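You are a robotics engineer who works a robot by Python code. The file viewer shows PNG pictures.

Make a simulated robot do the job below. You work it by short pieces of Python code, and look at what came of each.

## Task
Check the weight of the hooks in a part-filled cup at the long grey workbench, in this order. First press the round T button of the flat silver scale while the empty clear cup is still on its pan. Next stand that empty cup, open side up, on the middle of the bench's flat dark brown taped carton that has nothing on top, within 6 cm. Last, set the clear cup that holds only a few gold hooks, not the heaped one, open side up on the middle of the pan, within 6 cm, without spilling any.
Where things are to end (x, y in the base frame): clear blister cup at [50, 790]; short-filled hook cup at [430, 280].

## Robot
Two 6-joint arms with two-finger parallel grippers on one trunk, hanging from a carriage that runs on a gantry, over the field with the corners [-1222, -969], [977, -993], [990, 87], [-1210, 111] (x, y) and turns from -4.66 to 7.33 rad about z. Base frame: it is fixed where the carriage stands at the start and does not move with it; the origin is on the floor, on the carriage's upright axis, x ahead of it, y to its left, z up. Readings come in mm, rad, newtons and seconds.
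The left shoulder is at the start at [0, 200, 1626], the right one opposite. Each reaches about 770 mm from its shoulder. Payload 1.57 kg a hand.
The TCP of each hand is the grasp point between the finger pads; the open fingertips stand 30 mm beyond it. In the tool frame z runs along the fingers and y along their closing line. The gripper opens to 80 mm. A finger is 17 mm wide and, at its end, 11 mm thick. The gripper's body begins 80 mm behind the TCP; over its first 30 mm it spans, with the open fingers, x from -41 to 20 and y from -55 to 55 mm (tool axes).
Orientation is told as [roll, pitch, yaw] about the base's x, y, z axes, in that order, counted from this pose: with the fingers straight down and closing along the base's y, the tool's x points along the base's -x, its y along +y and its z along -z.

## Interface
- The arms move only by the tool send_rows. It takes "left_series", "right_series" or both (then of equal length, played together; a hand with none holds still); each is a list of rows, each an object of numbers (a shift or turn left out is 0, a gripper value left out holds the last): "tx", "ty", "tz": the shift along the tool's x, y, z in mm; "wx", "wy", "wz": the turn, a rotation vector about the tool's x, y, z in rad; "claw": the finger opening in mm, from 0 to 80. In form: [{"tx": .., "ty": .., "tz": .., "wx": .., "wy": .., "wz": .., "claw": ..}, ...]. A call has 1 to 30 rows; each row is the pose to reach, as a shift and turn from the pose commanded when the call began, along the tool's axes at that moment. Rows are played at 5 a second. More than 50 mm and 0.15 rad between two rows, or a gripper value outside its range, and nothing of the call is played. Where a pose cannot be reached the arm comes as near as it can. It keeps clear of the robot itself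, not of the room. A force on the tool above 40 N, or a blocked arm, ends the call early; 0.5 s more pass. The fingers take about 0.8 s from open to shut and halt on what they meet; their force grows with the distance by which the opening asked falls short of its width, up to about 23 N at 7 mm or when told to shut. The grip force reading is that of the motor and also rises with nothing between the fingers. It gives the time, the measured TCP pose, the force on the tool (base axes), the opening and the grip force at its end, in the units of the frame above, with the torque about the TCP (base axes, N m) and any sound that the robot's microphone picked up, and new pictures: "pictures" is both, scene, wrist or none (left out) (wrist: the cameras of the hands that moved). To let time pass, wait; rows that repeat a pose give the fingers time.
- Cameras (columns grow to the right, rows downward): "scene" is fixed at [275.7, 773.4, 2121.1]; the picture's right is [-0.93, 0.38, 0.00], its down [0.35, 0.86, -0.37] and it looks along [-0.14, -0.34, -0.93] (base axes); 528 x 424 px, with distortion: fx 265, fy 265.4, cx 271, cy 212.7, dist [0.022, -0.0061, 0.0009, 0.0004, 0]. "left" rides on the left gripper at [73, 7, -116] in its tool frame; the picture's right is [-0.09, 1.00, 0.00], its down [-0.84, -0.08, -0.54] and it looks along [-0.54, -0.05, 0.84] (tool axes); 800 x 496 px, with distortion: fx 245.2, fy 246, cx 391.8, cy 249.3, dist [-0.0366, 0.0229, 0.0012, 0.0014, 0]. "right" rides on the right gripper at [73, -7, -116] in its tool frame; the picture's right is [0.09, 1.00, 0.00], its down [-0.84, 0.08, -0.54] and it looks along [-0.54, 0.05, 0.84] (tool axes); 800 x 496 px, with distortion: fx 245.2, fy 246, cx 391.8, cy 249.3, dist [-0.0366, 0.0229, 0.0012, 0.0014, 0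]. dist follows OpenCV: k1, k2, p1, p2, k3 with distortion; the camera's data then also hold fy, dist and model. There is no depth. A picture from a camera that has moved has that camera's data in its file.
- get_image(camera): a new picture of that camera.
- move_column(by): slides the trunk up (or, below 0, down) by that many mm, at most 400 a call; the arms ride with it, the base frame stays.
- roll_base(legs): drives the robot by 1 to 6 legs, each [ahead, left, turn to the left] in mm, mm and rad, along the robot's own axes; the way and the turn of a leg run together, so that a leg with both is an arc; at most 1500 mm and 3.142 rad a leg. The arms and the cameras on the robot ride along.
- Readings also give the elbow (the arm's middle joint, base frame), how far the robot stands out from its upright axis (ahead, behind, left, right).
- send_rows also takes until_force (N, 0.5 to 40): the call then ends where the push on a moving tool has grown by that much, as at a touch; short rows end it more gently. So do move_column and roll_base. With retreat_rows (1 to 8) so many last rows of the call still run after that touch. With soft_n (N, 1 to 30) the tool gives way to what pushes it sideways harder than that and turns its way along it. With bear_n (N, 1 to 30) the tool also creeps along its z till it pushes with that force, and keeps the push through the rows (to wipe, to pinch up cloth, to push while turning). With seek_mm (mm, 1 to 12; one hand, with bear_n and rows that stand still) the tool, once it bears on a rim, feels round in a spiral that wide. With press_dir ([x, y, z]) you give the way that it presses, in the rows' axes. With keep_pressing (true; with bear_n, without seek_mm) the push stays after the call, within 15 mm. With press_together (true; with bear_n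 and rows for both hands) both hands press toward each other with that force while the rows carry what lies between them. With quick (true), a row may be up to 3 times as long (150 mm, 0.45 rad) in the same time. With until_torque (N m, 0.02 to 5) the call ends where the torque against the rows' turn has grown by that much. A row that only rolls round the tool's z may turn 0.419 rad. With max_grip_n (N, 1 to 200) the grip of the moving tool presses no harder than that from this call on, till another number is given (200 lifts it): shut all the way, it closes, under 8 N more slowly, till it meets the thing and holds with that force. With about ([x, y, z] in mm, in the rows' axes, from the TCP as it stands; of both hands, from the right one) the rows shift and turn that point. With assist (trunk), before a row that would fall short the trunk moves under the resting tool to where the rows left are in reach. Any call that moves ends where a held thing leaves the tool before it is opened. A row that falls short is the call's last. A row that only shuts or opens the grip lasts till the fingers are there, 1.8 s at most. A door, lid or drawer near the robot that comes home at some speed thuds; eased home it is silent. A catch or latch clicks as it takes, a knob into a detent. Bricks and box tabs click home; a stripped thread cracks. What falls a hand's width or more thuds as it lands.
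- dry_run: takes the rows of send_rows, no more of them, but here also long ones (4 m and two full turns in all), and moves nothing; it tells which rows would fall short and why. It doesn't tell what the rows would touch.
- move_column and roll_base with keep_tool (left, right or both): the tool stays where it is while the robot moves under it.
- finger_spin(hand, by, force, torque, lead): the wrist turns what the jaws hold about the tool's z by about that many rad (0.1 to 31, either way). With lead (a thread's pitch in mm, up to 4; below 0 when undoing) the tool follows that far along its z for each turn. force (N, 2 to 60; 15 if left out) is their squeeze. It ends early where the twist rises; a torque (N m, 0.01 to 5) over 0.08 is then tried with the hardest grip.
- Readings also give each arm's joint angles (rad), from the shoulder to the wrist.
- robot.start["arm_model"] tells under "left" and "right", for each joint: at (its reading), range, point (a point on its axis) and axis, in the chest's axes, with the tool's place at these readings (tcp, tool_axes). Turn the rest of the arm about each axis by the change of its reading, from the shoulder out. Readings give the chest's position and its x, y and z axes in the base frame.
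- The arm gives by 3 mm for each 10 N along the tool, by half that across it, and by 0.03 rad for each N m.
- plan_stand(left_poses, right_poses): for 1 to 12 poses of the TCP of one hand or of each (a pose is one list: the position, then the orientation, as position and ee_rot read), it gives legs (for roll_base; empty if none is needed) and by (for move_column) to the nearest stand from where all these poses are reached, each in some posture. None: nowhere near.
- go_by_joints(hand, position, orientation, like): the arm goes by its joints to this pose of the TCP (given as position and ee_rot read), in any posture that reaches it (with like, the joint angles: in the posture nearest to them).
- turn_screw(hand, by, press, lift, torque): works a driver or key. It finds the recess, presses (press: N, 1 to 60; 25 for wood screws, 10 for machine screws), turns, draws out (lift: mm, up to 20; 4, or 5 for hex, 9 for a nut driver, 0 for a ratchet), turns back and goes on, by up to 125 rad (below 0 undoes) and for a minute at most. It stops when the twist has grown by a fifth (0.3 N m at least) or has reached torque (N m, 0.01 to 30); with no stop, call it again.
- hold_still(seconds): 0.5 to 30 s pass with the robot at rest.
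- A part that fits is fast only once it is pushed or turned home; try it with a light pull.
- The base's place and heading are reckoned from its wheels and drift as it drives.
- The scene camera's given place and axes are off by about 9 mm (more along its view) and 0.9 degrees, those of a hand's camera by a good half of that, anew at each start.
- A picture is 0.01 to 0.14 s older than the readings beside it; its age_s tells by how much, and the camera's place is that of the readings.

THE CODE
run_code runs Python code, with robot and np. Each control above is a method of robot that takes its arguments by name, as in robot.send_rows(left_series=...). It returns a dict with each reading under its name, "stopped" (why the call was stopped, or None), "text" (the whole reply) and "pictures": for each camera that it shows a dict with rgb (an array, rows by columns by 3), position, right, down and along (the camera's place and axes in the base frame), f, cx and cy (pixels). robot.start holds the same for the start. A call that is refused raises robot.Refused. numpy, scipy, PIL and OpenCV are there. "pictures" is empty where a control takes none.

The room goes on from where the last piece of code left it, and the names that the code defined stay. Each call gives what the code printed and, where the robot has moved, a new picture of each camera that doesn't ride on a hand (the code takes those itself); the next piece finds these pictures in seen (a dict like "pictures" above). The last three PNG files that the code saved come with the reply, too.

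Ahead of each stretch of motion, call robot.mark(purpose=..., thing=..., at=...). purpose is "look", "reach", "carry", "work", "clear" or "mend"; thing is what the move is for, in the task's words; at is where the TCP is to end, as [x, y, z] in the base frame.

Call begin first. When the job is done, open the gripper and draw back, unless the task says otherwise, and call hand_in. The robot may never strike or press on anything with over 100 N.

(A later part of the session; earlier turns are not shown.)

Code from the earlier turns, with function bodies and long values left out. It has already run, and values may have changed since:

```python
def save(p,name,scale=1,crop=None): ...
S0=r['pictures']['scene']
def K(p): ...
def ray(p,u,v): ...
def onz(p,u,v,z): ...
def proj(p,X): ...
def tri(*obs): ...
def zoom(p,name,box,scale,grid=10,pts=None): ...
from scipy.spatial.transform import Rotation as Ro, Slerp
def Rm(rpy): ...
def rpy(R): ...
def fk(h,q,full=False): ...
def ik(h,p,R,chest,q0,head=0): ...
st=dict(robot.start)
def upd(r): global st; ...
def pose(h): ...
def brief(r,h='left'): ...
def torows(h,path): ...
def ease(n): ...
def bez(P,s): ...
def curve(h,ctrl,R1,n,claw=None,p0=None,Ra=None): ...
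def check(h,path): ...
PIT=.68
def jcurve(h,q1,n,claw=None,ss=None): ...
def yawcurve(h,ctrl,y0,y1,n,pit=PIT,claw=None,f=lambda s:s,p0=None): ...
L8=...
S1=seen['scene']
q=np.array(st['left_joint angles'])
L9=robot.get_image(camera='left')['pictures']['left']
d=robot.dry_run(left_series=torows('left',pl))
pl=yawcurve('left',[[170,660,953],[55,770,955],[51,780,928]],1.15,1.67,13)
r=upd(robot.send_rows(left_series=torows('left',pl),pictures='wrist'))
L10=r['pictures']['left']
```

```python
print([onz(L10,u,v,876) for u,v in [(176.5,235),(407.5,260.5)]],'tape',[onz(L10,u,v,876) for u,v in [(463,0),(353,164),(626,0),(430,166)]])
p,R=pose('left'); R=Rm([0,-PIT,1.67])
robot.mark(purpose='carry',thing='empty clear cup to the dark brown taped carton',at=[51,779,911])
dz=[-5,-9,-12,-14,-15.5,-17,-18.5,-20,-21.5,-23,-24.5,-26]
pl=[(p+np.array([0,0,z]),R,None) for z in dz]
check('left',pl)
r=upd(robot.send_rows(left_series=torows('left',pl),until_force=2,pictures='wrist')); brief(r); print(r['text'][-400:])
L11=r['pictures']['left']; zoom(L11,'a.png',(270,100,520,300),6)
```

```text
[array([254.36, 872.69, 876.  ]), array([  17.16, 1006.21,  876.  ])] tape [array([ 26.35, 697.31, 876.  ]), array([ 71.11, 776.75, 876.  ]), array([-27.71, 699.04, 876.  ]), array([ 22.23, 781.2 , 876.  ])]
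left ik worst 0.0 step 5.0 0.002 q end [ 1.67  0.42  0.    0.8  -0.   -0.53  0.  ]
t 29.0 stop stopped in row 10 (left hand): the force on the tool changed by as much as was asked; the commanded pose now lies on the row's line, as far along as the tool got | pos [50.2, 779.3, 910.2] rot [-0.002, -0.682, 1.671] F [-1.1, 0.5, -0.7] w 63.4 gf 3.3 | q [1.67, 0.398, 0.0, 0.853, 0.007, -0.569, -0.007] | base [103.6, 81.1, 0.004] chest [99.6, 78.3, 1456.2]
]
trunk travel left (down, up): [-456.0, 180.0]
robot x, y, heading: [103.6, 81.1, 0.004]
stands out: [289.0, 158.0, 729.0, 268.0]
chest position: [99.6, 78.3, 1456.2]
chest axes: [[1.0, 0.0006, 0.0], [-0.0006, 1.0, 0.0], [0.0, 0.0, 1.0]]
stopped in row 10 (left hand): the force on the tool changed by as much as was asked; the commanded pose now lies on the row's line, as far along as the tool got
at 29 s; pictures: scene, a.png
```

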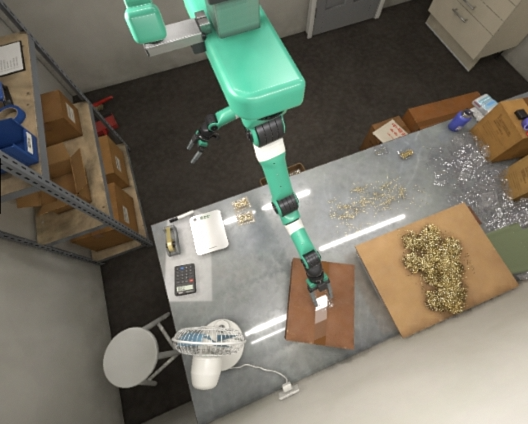

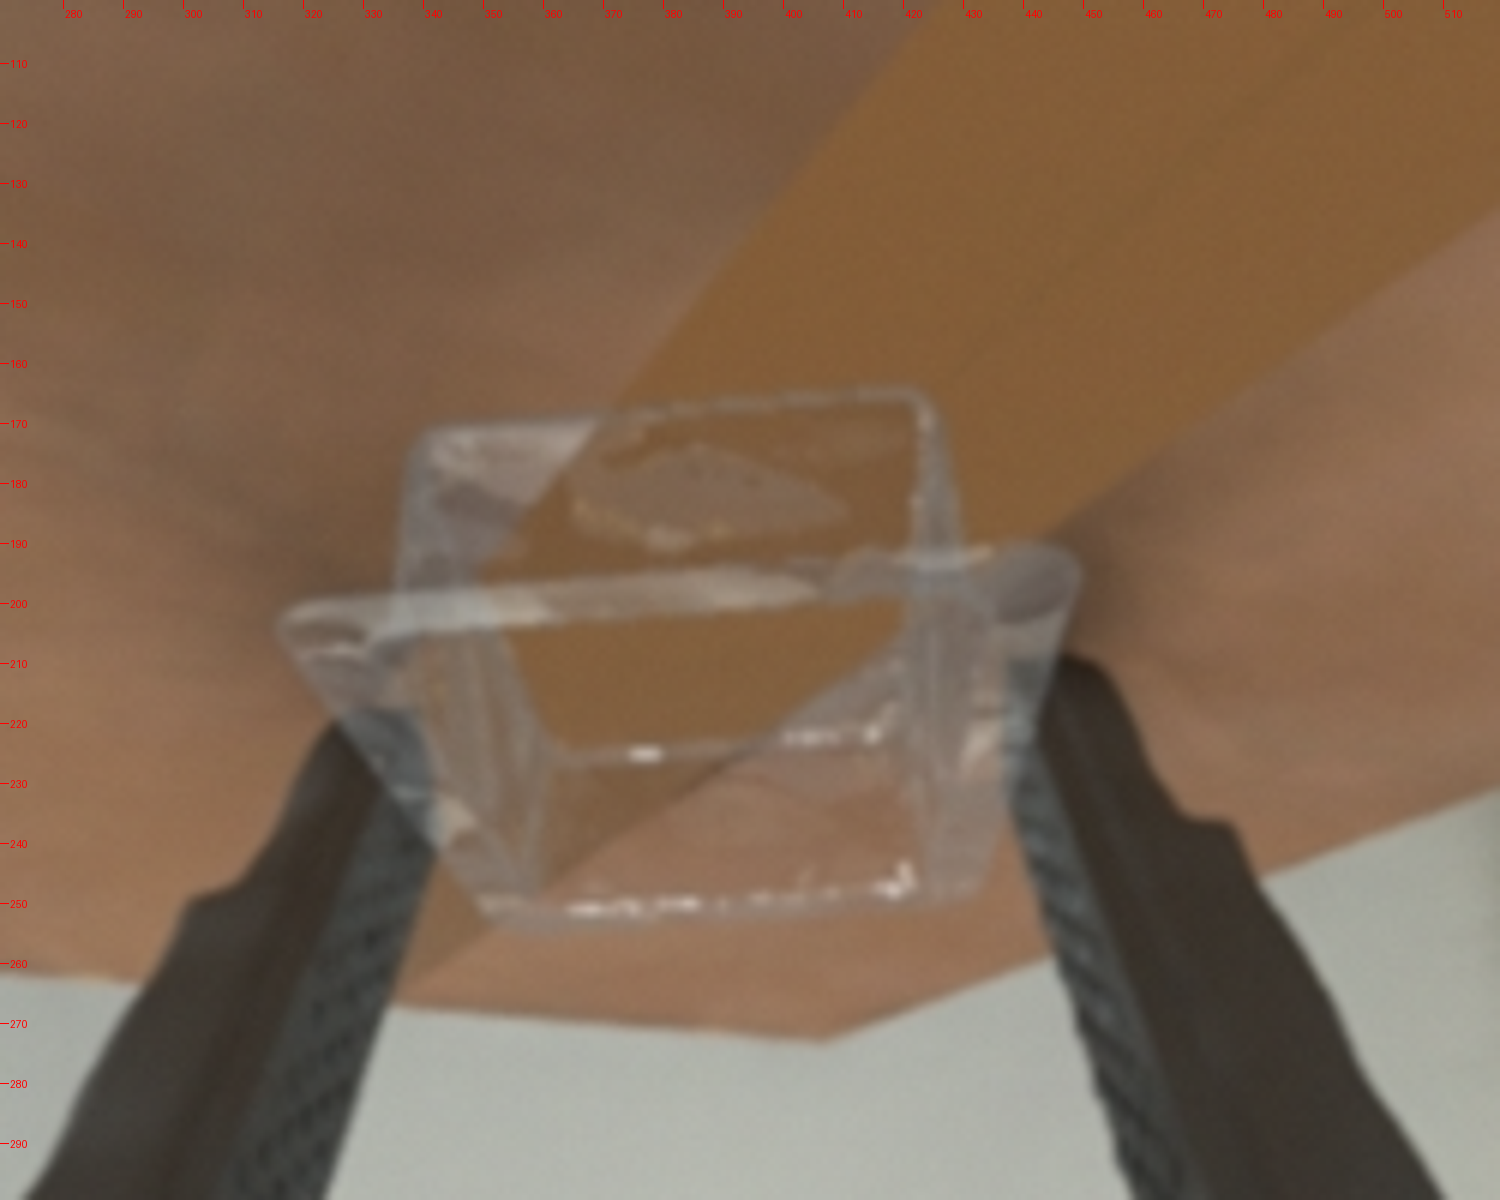

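```python
acc=np.mean([robot.get_image(camera='scene')['pictures']['scene']['rgb'].astype(float) for _ in range(12)],0)
Sa=dict(seen['scene']); Sa['rgb']=np.clip((acc-128)*2.0+110,0,255).astype(np.uint8)
c=np.array([-690,158.]); box=[[c[0]+a,c[1]+b,765] for a in(-42,42) for b in(-32,32)]
zoom(Sa,'a.png',(364,136,420,168),22,pts=proj(Sa,box))
p,R=pose('left')
P3=.45
pl=[(p,R,80),(p+np.array([0,-2,8]),R,80),(p+np.array([1,-10,24]),R,80),(p+np.array([3,-28,38]),R,80)]
n=18; p0=pl[-1][0]
for s in np.arange(1,n+1)/n:
    s=np.sin(s*np.pi/2)*.6+.4*s
    pl.append((bez([p0,[75,620,965],[300,500,950],[305,278,885]],s),Rm([0,-(PIT+(P3-PIT)*s**4),1.67*(1-s**1.35)]),80))
check('left',pl); print([a.round() for a,_,_ in pl])
d=robot.dry_run(left_series=torows('left',pl)); print(d['text'])
print('floor cartons',[onz(S0,u,v,z) for u,v,z in [(371,124,400),(408,109,500),(478,92,500)]])
```

```text
left ik worst 2.0 step 37.6 0.116 q end [ 0.   -0.49  0.    1.83  0.   -0.89 -0.  ]
[array([ 50., 779., 910.]), array([ 50., 777., 918.]), array([ 51., 769., 934.]), array([ 53., 751., 948.]), array([ 61., 722., 951.]), array([ 75., 693., 954.]), array([ 93., 664., 954.]), array([114., 636., 954.]), array([138., 607., 953.]), array([162., 578., 951.]), array([185., 549., 947.]), array([208., 520., 943.]), array([229., 491., 938.]), array([247., 463., 932.]), array([263., 435., 926.]), array([276., 407., 920.]), array([286., 381., 914.]), array([294., 357., 907.]), array([299., 334., 901.]), array([302., 313., 895.]), array([304., 294., 890.]), array([305., 278., 885.])]
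every row is in reach
floor cartons [array([-1010.09,  -258.96,   400.  ]), array([-1268.42,  -215.02,   500.  ]), array([-1865.01,  -149.65,   500.  ])]
at 29 s; pictures: scene, a.png
```

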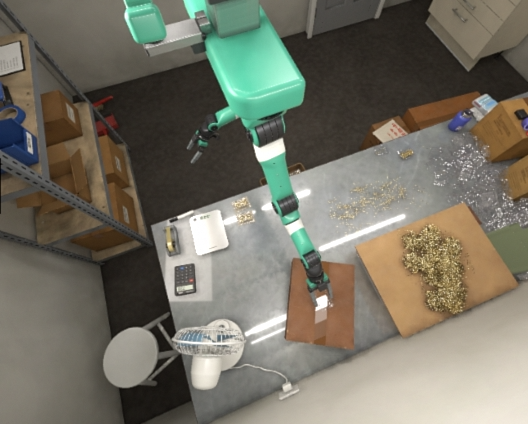

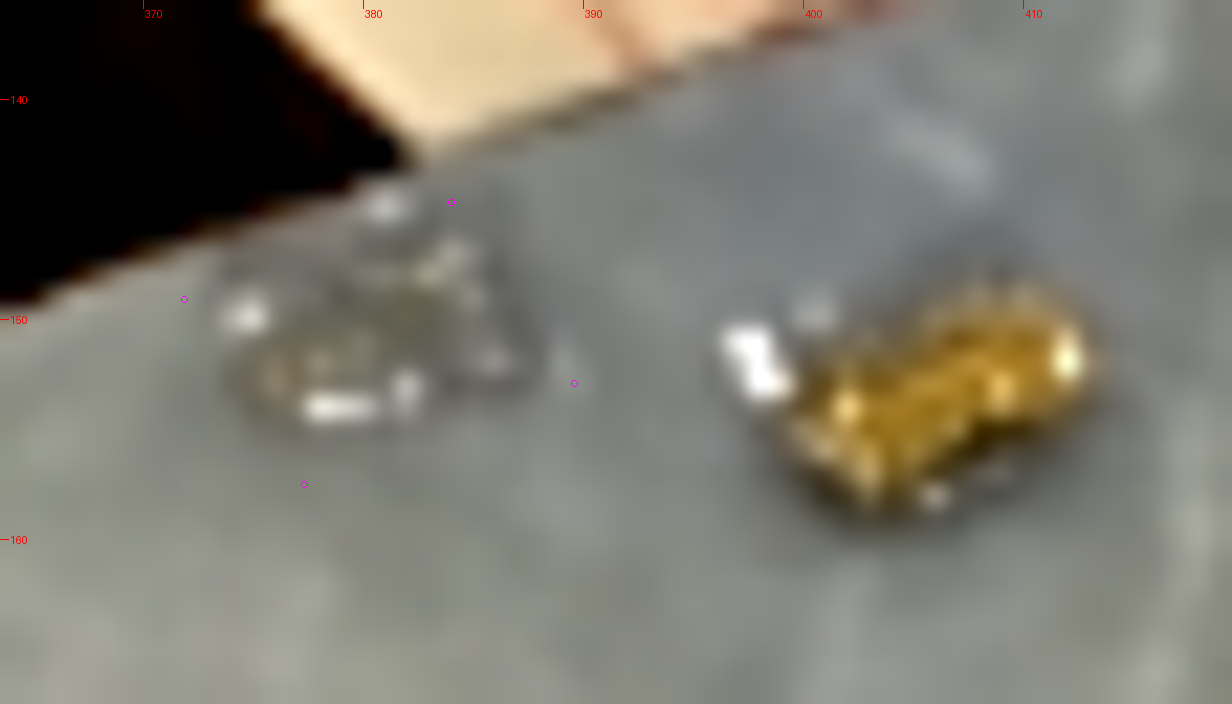

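```python
robot.mark(purpose='clear',thing='empty clear cup on the carton',at=[53,751,948])
rest=pl[4:]
r=upd(robot.send_rows(left_series=torows('left',pl[:4]),pictures='wrist')); brief(r)
L12=r['pictures']['left']; save(L12,'a.png',2)
```

```text
t 30.6 stop None | pos [53.2, 751.3, 947.9] rot [-0.002, -0.682, 1.671] F [-0.8, -0.1, 0.1] w 79.9 gf 0.1 | q [1.667, 0.227, 0.0, 1.29, 0.002, -0.833, 0.0] | base [103.6, 81.1, 0.004] chest [99.6, 78.4, 1456.2]
at 31 s; pictures: scene, a.png
```

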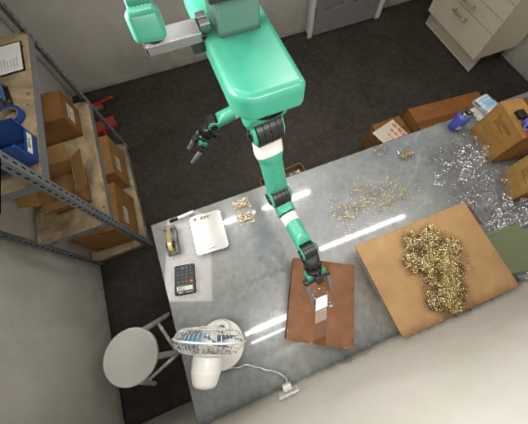

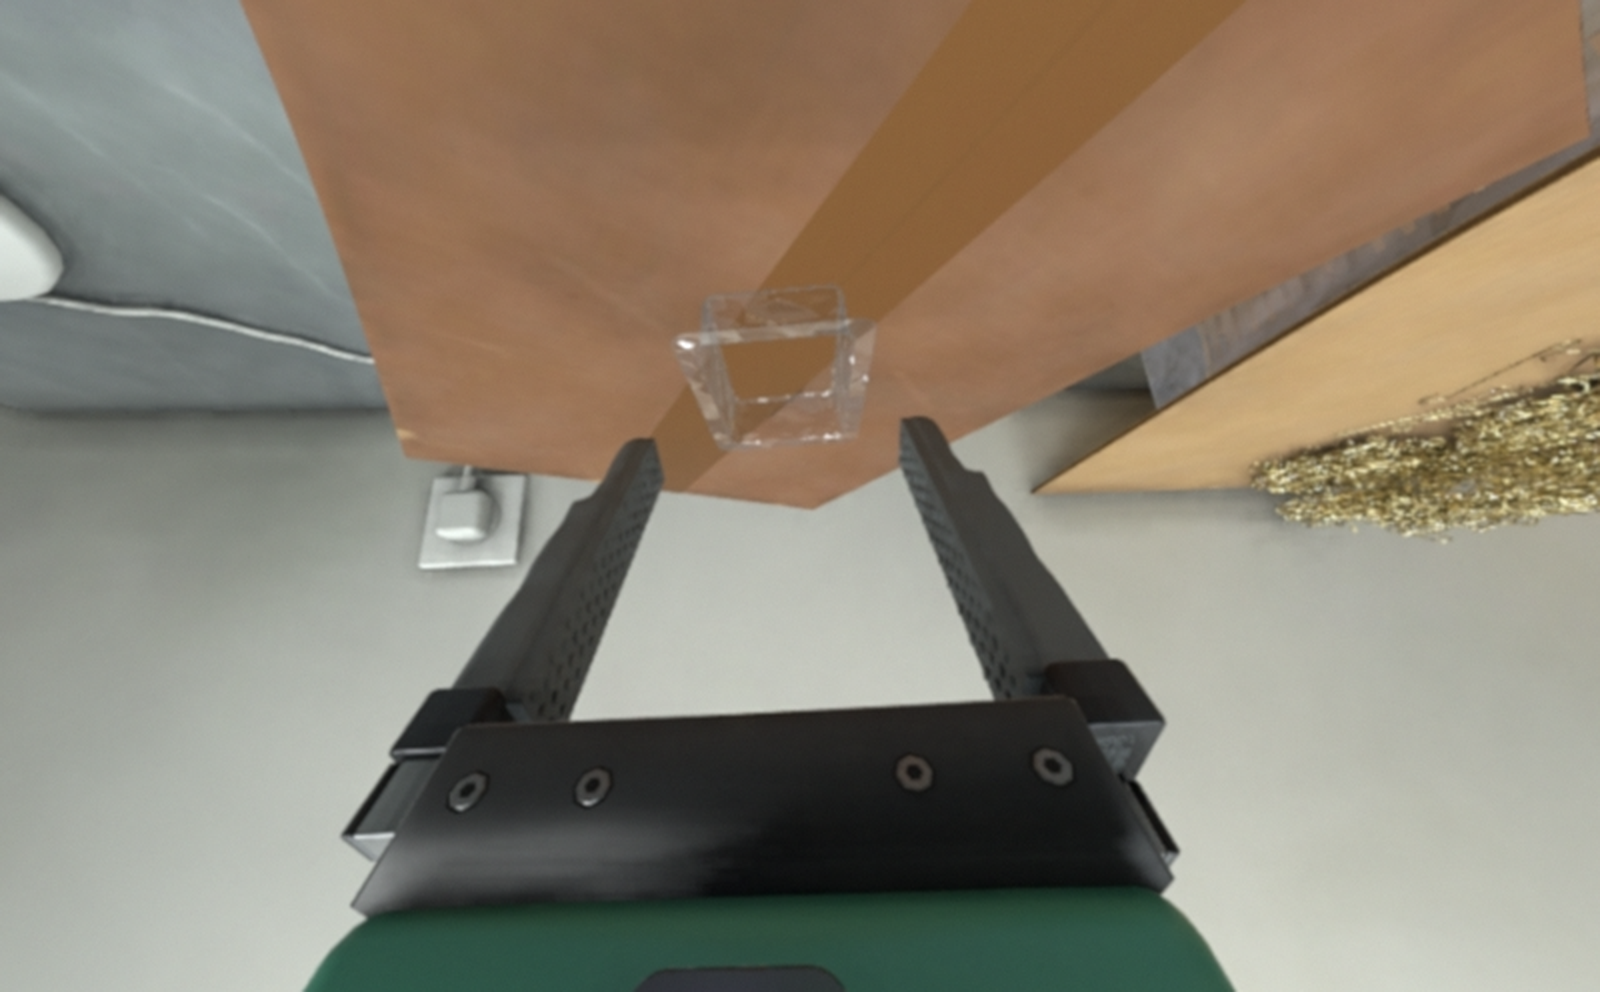

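```python
print('cup base',np.mean([onz(L12,u,v,875) for u,v in [(352,149),(421,142.5),(417,198),(366,202)]],0),'carton mid',np.mean([onz(L12,u,v,875) for u,v in [(203,229),(795,68)]],0))
robot.mark(purpose='reach',thing='clear cup with only a few gold hooks',at=[-735,150,885])
check('left',rest)
r=upd(robot.send_rows(left_series=torows('left',rest),pictures='wrist')); brief(r)
L13=r['pictures']['left']
r=upd(robot.roll_base(legs=[[-1040,-128,0]])); brief(r)
L14=robot.get_image(camera='left')['pictures']['left']
save(L13,'a.png',2); save(L14,'b.png',2)
```

```text
cup base [ 51.93 792.9  875.  ] carton mid [ 53.49 795.72 875.  ]
left ik worst 2.0 step 37.6 0.116 q end [ 0.   -0.49  0.    1.83  0.   -0.89 -0.  ]
t 34.7 stop None | pos [306.0, 277.8, 884.6] rot [0.005, -0.449, 0.002] F [-0.8, -1.0, 0.1] w 79.9 gf 0.1 | q [-0.009, -0.492, 0.0, 1.831, -0.009, -0.892, 0.016] | base [103.6, 81.1, 0.004] chest [99.6, 78.3, 1456.2]
t 40.1 stop None | pos [-721.0, 148.9, 884.3] rot [0.005, -0.449, 0.002] F [-0.7, 0.8, -0.3] w 79.9 gf 0.1 | q [-0.007, -0.492, 0.0, 1.831, -0.005, -0.89, 0.012] | base [-924.2, -51.8, -0.001] chest [-926.7, -50.3, 1457.6]
at 40 s; pictures: scene, a.png, b.png
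```

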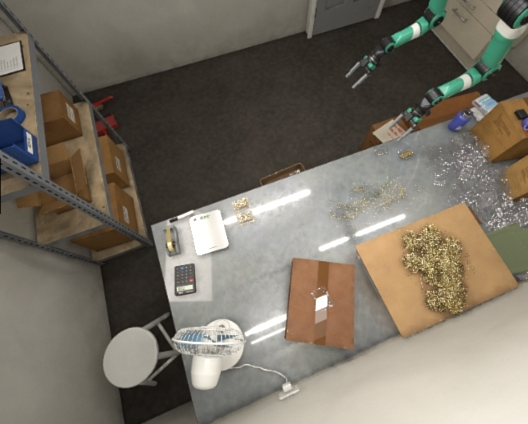

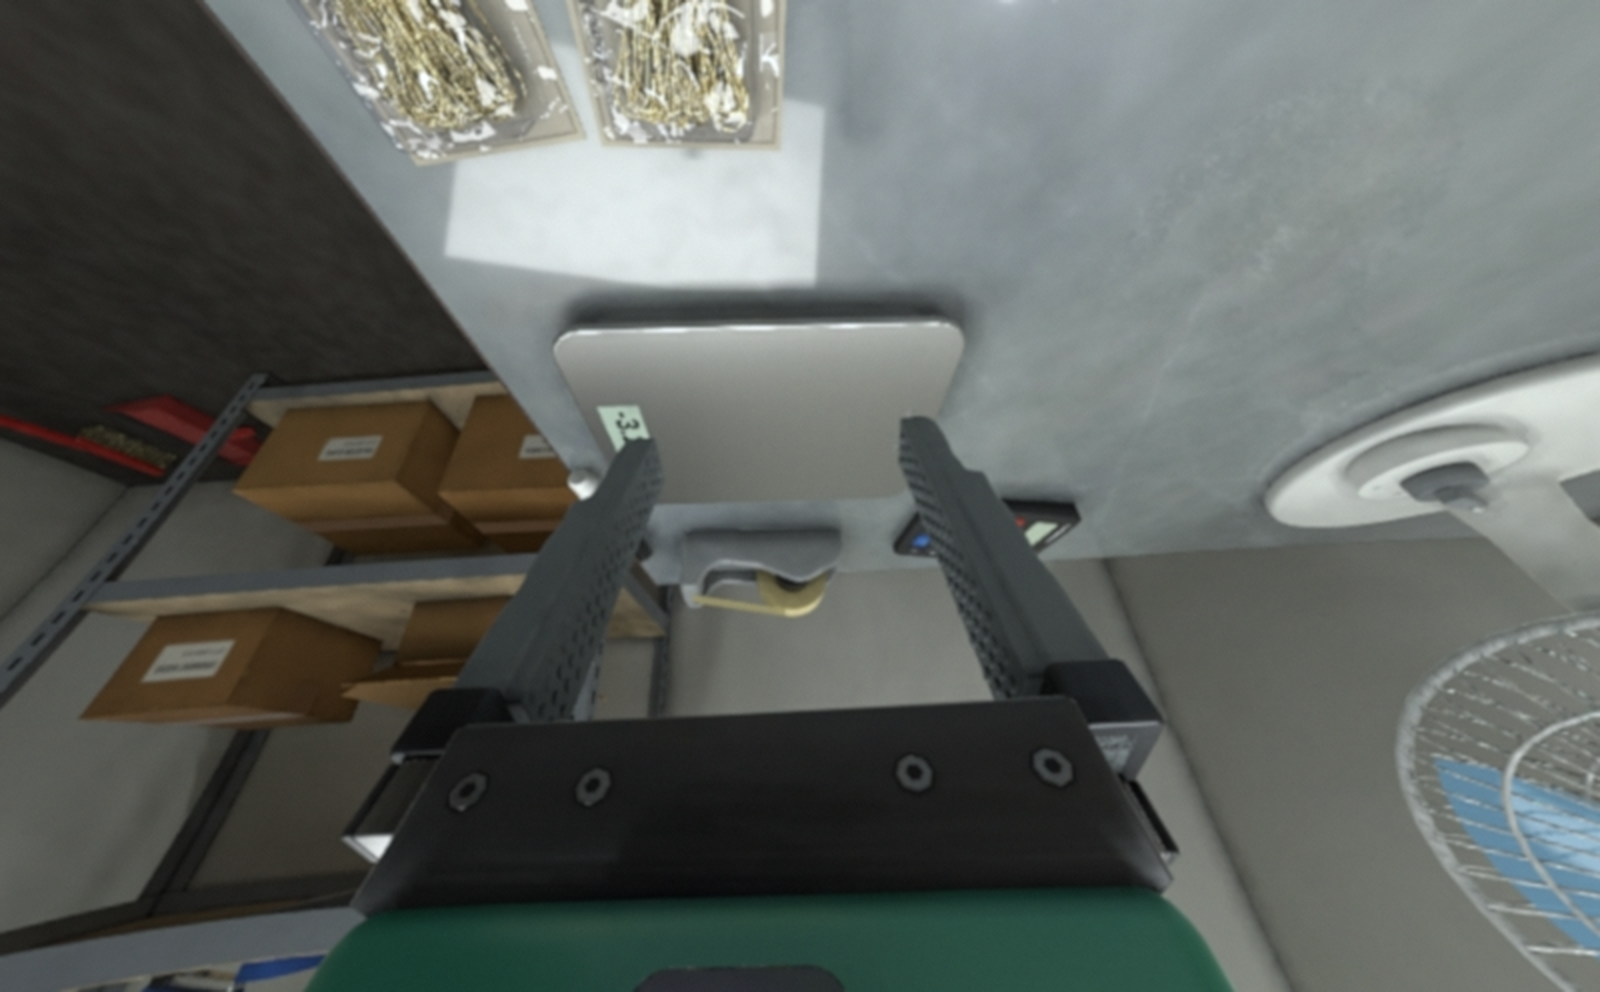

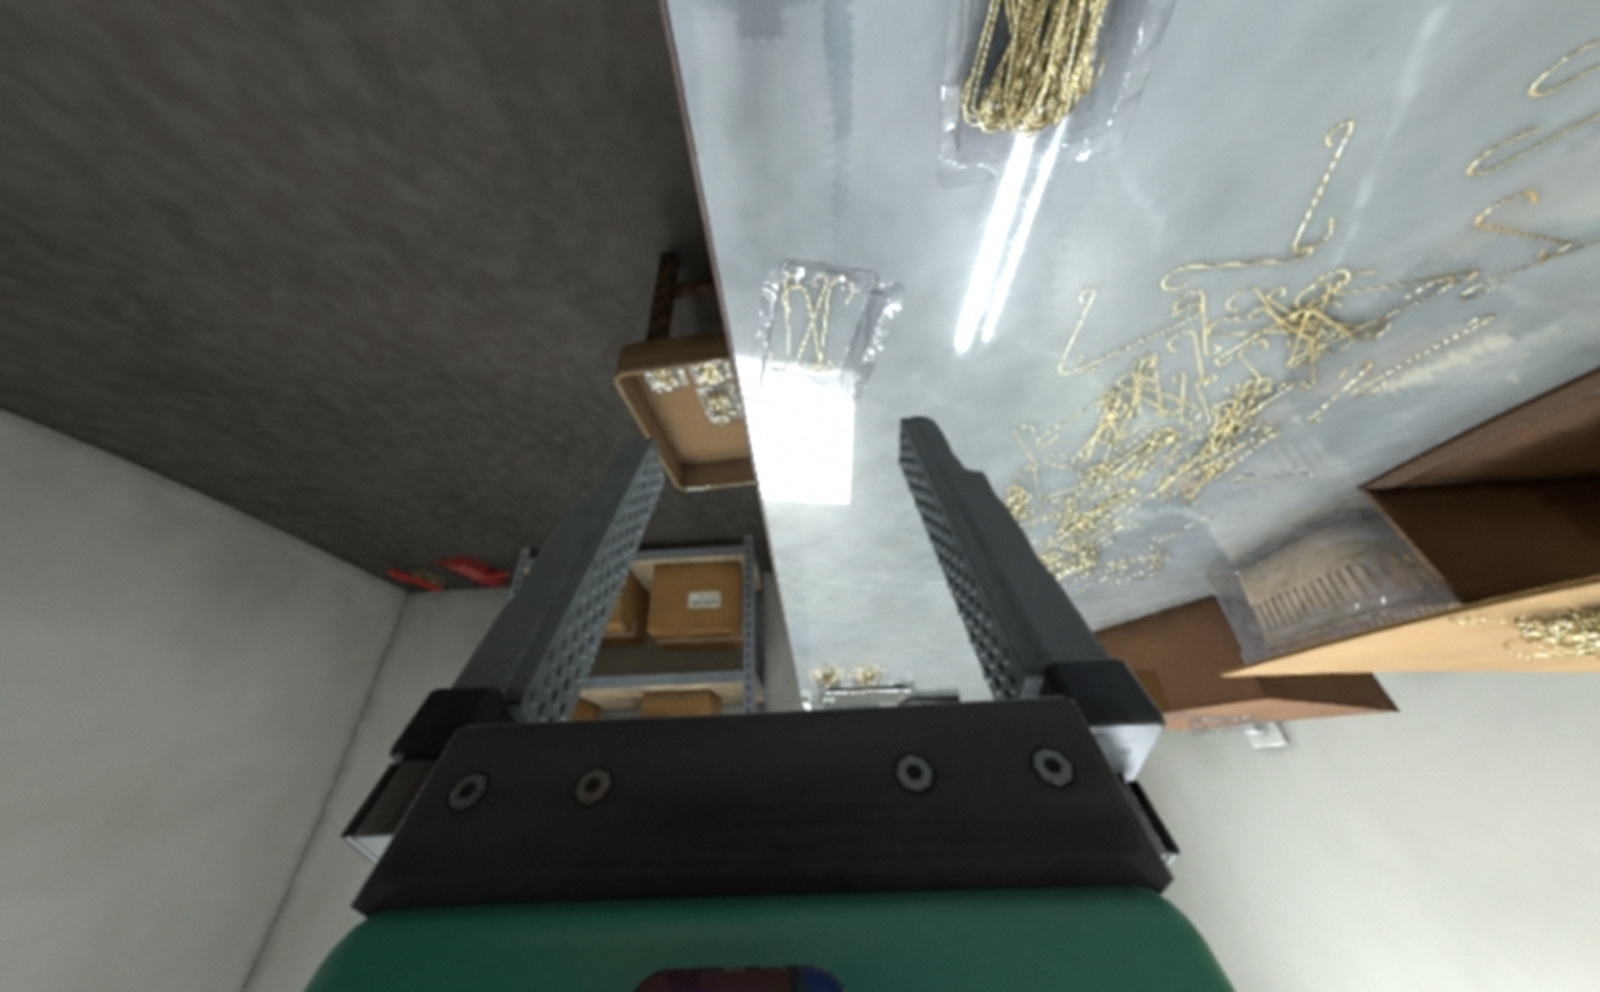

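```python
zoom(L14,'a.png',(355,115,470,215),13)
print('pan',[onz(L13,u,v,758) for u,v in [(274,165),(484,160),(450,248),(329,252)]])
```

```text
pan [array([339.66, 164.14, 758.  ]), array([358.13, 372.76, 758.  ]), array([524.79, 358.43, 758.  ]), array([508.37, 168.63, 758.  ])]
at 40 s; pictures: a.png
```

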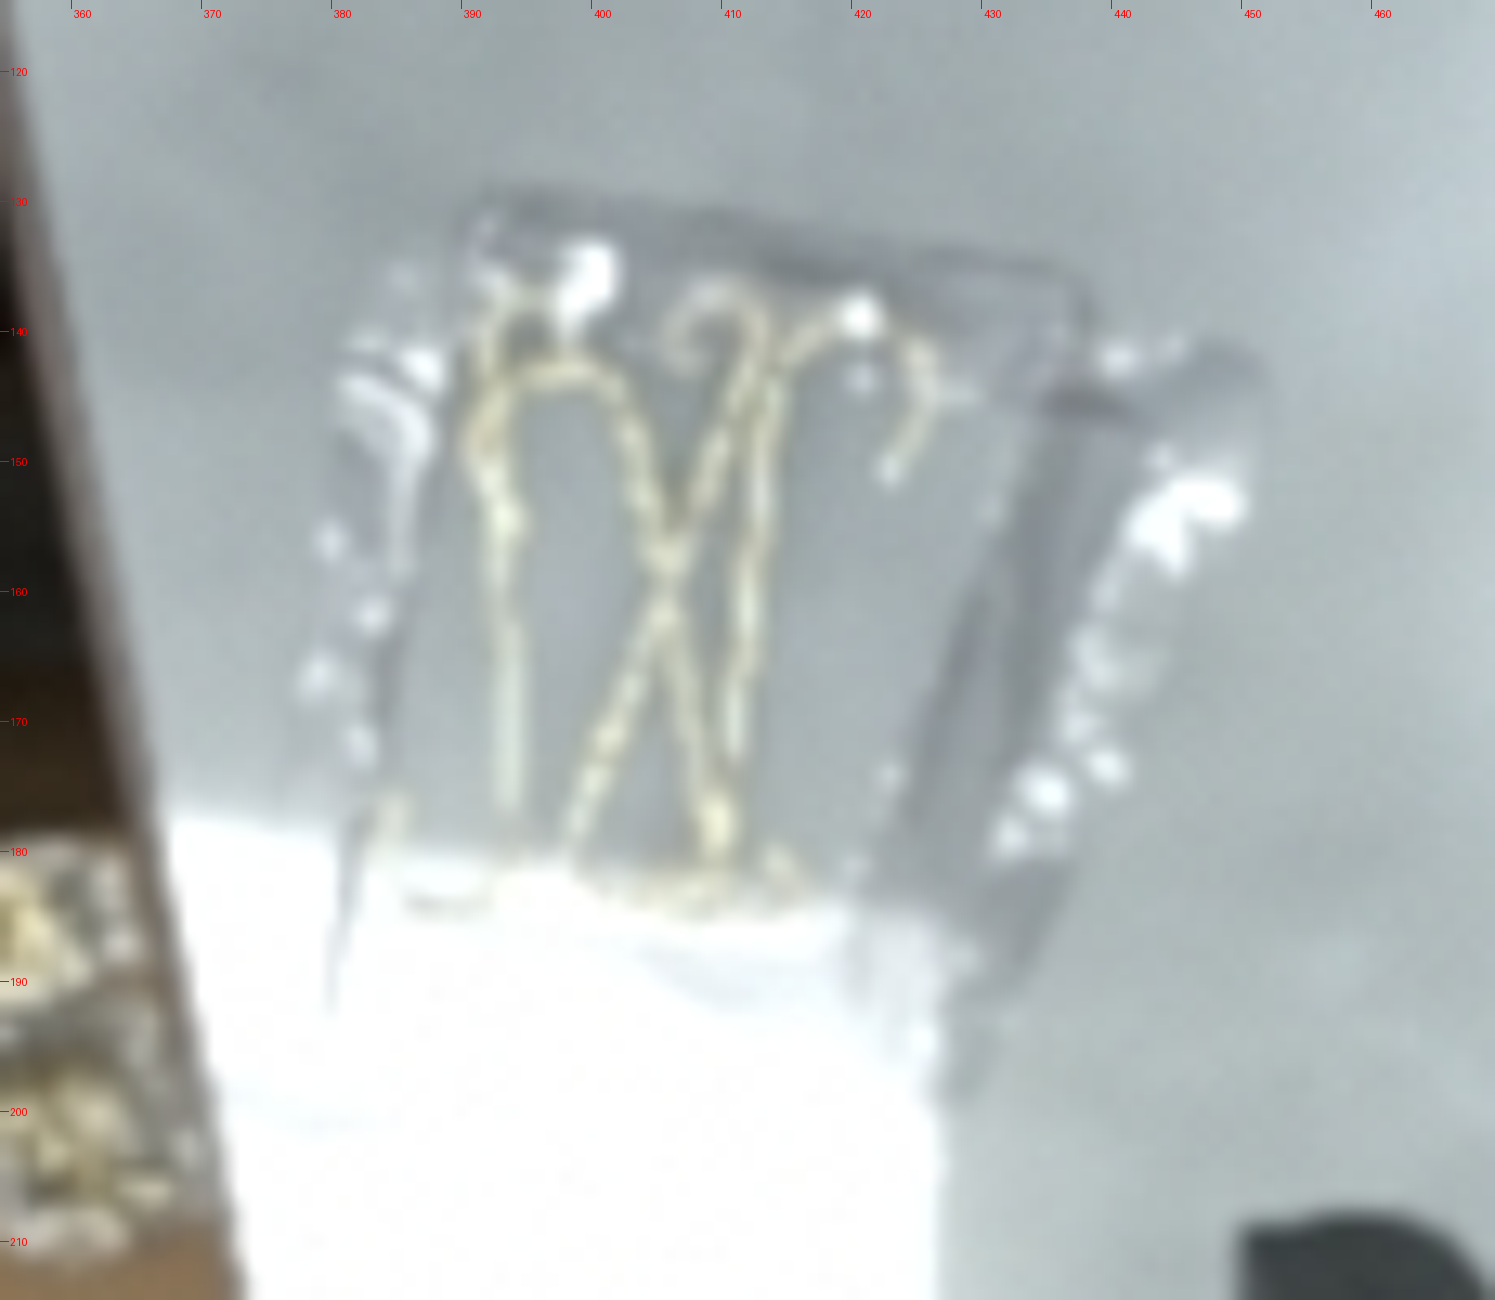

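```python
for z in (738,741):
    B=np.array([onz(L14,u,v,z) for u,v in [(390.5,128.5),(438.5,134.5),(420,186),(380.5,184)]]); print(z,B,B.mean(0),np.linalg.norm(B[1]-B[0]),np.linalg.norm(B[2]-B[1]),np.arctan2(*(B[2]-B[1])[[1,0]]),np.arctan2(*(B[1]-B[0])[[1,0]])-np.pi/2)
for z in (761,764):
    B=np.array([onz(L14,u,v,z) for u,v in [(383,133.5),(453.5,141),(429.5,200.5),(376,178)]]); print(z,B,np.linalg.norm(B[1]-B[0]),np.linalg.norm(B[2]-B[1]),np.arctan2(*(B[2]-B[1])[[1,0]]),np.arctan2(*(B[3]-B[0])[[1,0]]),(B[0]+B[2])/2)
print('heaped far rim',[onz(L14,u,v,764) for u,v in [(469,94),(555,85)]])
```

```text
738 [[-699.99  151.73  738.  ]
 [-688.73  198.28  738.  ]
 [-621.82  181.14  738.  ]
 [-630.76  133.86  738.  ]] [-660.32  166.25  738.  ] 47.89860003650424 69.06636122268789 -0.250799884773634 -0.23733482009318152
741 [[-701.87  151.77  741.  ]
 [-690.76  197.69  741.  ]
 [-624.77  180.79  741.  ]
 [-633.59  134.16  741.  ]] [-662.75  166.1   741.  ] 47.24454541606951 68.12326116047537 -0.25079988477363435 -0.23733482009318352
761 [[-710.46  145.2   761.  ]
 [-696.38  207.96  761.  ]
 [-620.05  189.94  761.  ]
 [-661.26  132.44  761.  ]] 64.31944704495916 78.42695191713877 -0.2318817436628773 -0.2537517523675308 [-665.26  167.57  761.  ]
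764 [[-712.4   145.36  764.  ]
 [-698.53  207.16  764.  ]
 [-623.37  189.41  764.  ]
 [-663.95  132.79  764.  ]] 63.33846920492424 77.23081131850415 -0.23188174366287734 -0.2537517523675306 [-667.88  167.38  764.  ]
heaped far rim [array([-737.92,  213.72,  764.  ]), array([-737.98,  277.13,  764.  ])]
at 40 s; pictures: none, as the robot has not moved
```

```python
Y3=-.245
robot.mark(purpose='reach',thing='clear cup with only a few gold hooks',at=[-670,168,777])
pl=curve('left',[[-685,170,850],[-677,170,809]],Rm([0,-P3,Y3]),6,claw=80)
check('left',pl)
r=upd(robot.send_rows(left_series=torows('left',pl),pictures='wrist')); brief(r)
L15=r['pictures']['left']
zoom(L15,'a.png',(270,70,520,270),6)
```

```text
left ik worst 0.0 step 20.5 0.055 q end [ 0.28 -0.2   0.    1.27  0.34 -0.7  -0.75]
t 41.8 stop None | pos [-678.5, 170.5, 807.9] rot [-0.003, -0.451, -0.242] F [0.5, -0.4, -0.8] w 79.9 gf 0.0 | q [0.284, -0.208, 0.0, 1.272, 0.353, -0.702, -0.757] | base [-924.4, -51.8, -0.001] chest [-927.1, -50.3, 1457.6]
at 42 s; pictures: scene, a.png
```

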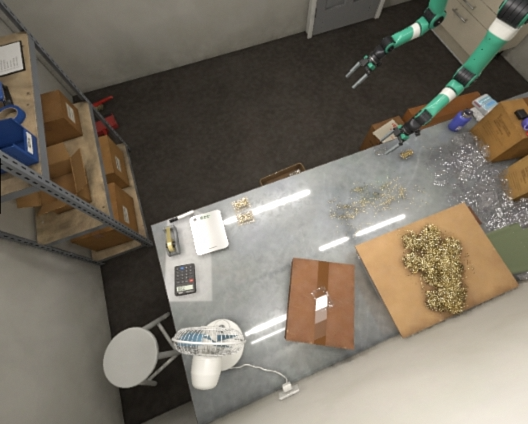

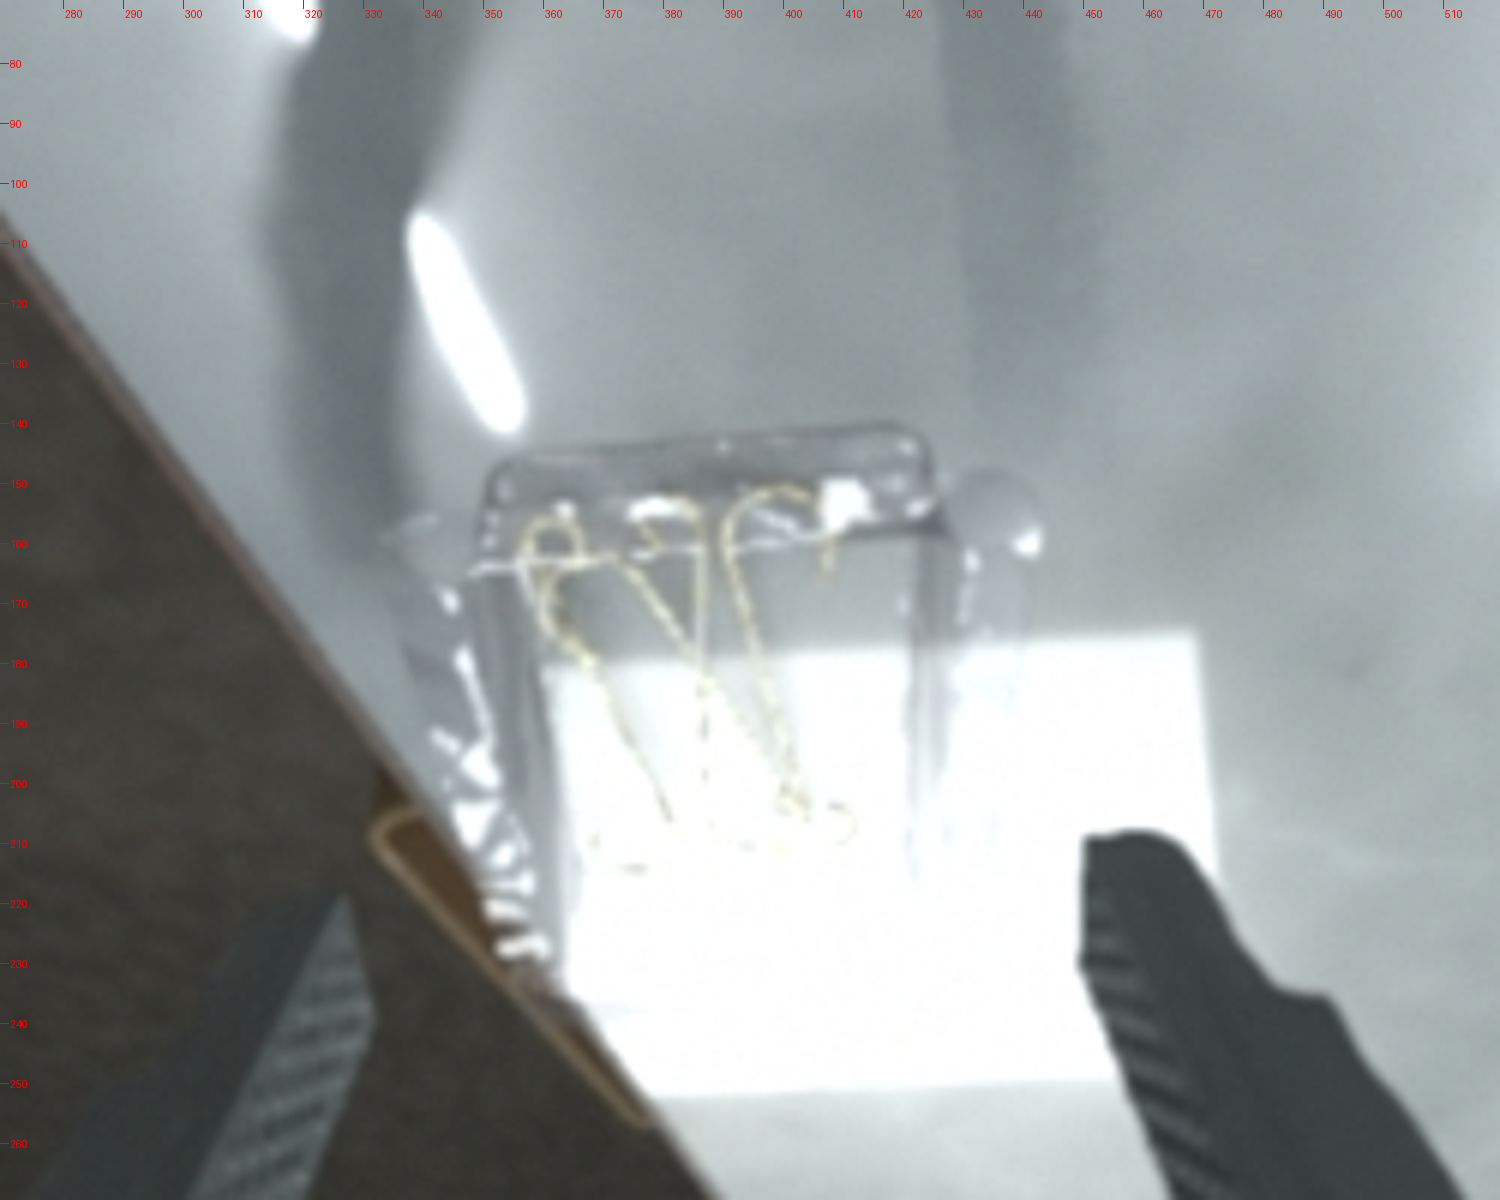

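```python
Rz=Ro.from_euler('z',Y3).as_matrix(); p,R=pose('left'); loc=lambda X:Rz.T@(X-np.array([p[0],p[1],0]))
print(tri((L15,351,146),(L14,390.5,128.5)),tri((L15,425,139),(L14,438.5,134.5)),tri((L15,443.5,147),(L14,453.5,141)),tri((L15,406.5,165),(L14,423,151)))
print('base',[loc(onz(L15,u,v,739)) for u,v in [(351,146),(425,139),(422,212),(364,216)]])
print('rim',[loc(onz(L15,u,v,762)) for u,v in [(331,156),(443.5,147),(439,190),(353,238)]])
e=p+R@np.array([8.5,0,30]); print('edge',loc(e),[loc(onz(L15,u,v,e[2])) for u,v in [(326.5,218.5),(450,208.5)]])
```

```text
(array([-701.2,  151.7,  739.3]), [0.4, 0.4]) (array([-688.2,  198.5,  737. ]), [0.1, 0.1]) (array([-695.4,  208.4,  759.3]), [0.1, 0.1]) (array([-676.7,  182.5,  743.8]), [0.8, 0.8])
base [array([-17.74, -23.81, 739.  ]), array([-17.66,  24.48, 739.  ]), array([ 55.37,  24.27, 739.  ]), array([ 54.41, -27.98, 739.  ])]
rim [array([-28.77, -31.65, 762.  ]), array([-27.71,  31.97, 762.  ]), array([  5.71,  32.18, 762.  ]), array([ 54.46, -36.97, 762.  ])]
edge [  5.43  -0.07 777.19] [array([  7.48, -43.87, 777.19]), array([  7.51,  37.31, 777.19])]
at 42 s; pictures: none, as the robot has not moved
```

```python
g=p+Rz@np.array([8.5,2.3,0]); g[2]=776
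robot.mark(purpose='reach',thing='clear cup with only a few gold hooks',at=[round(float(a)) for a in g])
pl=curve('left',[[g[0]-2,g[1]+.5,795],g],Rm([0,-P3,Y3]),4,claw=80)
pl+= [(pl[-1][0],pl[-1][1],0)]
check('left',pl)
r=upd(robot.send_rows(left_series=torows('left',pl),max_grip_n=5,pictures='wrist')); brief(r)
L16=r['pictures']['left']
zoom(L16,'a.png',(270,100,520,300),6)
```

```text
left ik worst 0.0 step 11.0 0.001 q end [ 0.27 -0.09  0.    0.97  0.44 -0.53 -0.86]
t 44.7 stop None | pos [-669.1, 170.8, 778.8] rot [-0.002, -0.448, -0.249] F [0.1, -0.3, -0.5] w 63.4 gf 4.9 | q [0.272, -0.094, 0.0, 1.004, 0.424, -0.559, -0.845] | base [-924.4, -51.8, -0.001] chest [-927.1, -50.3, 1457.6]
at 45 s; pictures: scene, a.png
```

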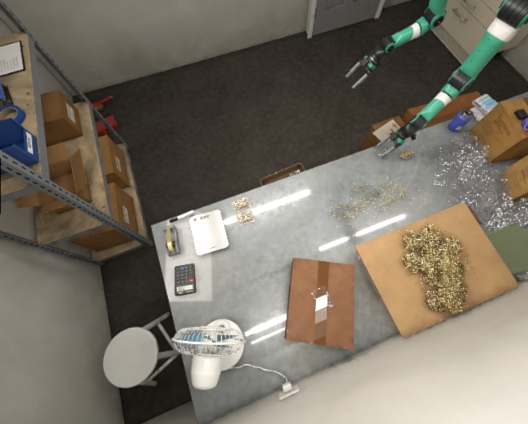

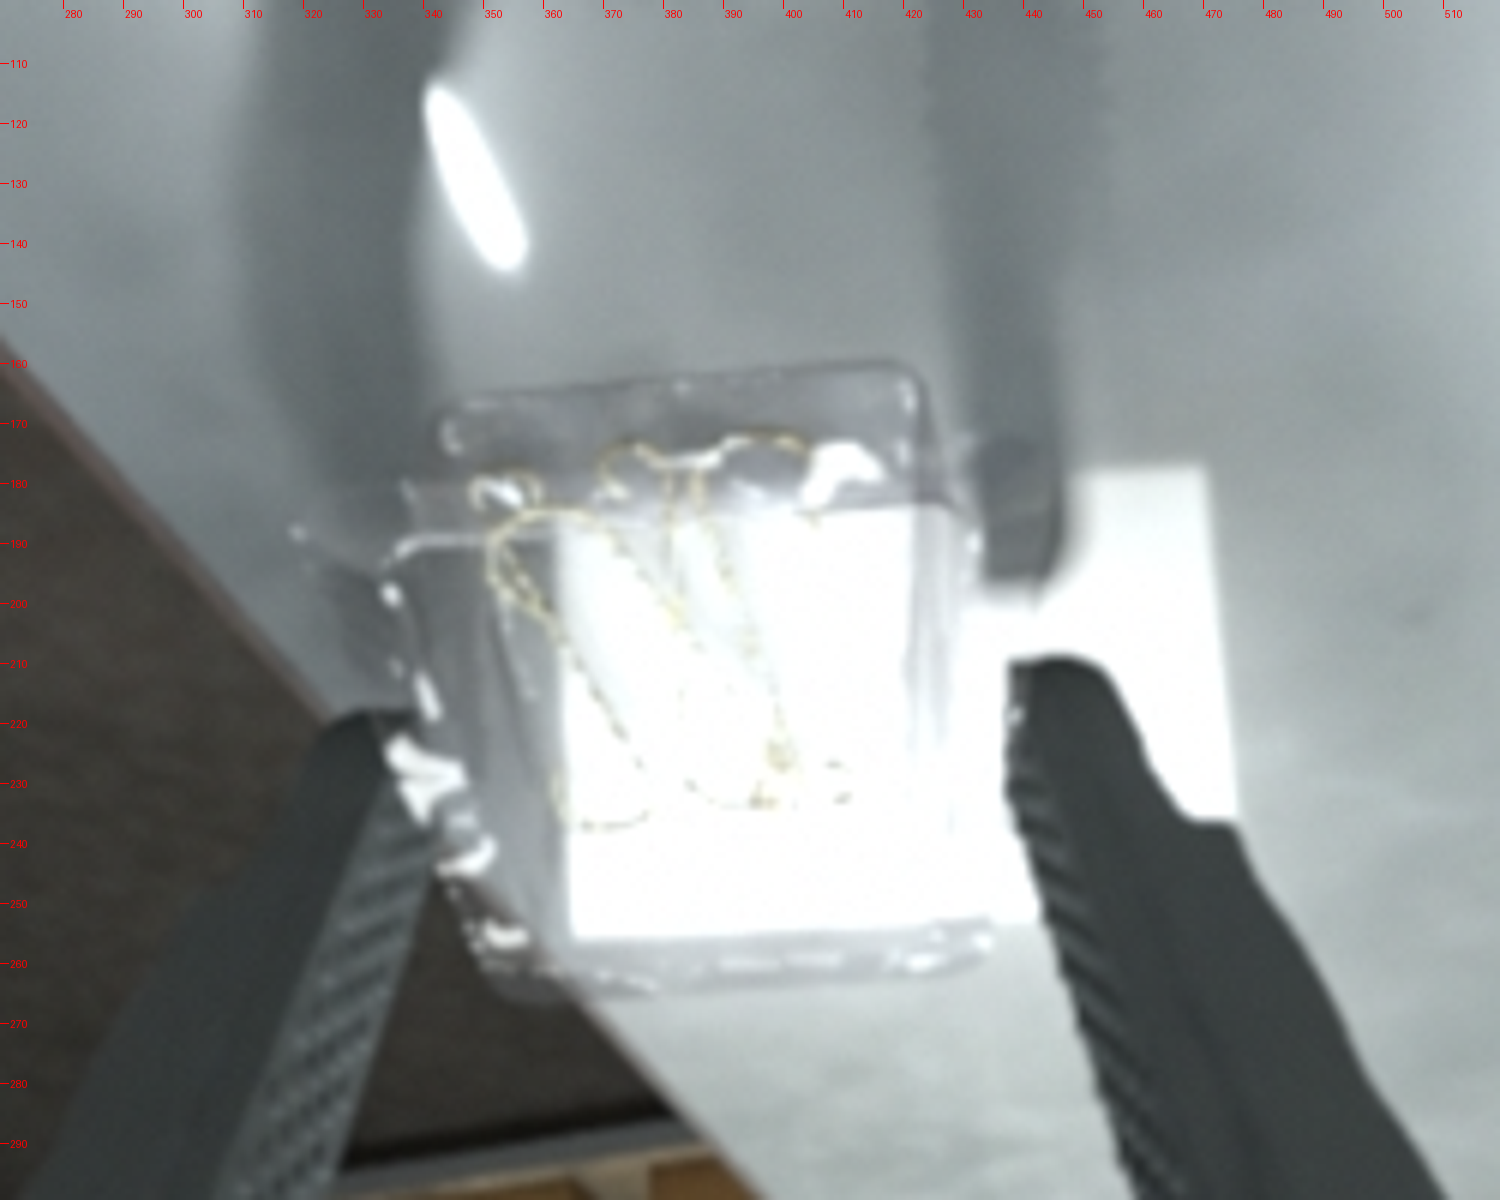

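```python
robot.mark(purpose='carry',thing='clear cup with few gold hooks to the scale pan',at=[425,277,798])
p,R=pose('left')
pl=yawcurve('left',[[p[0],p[1],830],[p[0]+5,p[1],850]],Y3,0,7,pit=P3,f=lambda s:s**1.5)
check('left',pl)
r=upd(robot.send_rows(left_series=torows('left',pl),pictures='wrist')); brief(r)
L17=r['pictures']['left']
zoom(L17,'a.png',(270,100,520,300),6); save(L17,'b.png',2)
```

```text
left ik worst 0.0 step 15.0 0.055 q end [ 0.13 -0.26  0.    1.52  0.08 -0.81 -0.17]
t 46.4 stop None | pos [-664.5, 169.7, 848.5] rot [-0.001, -0.448, -0.003] F [-0.5, 0.1, 0.1] w 63.0 gf 3.6 | q [0.127, -0.264, 0.0, 1.52, 0.075, -0.813, -0.169] | base [-924.4, -51.8, -0.001] chest [-927.1, -50.3, 1457.6]
at 46 s; pictures: scene, a.png, b.png
```

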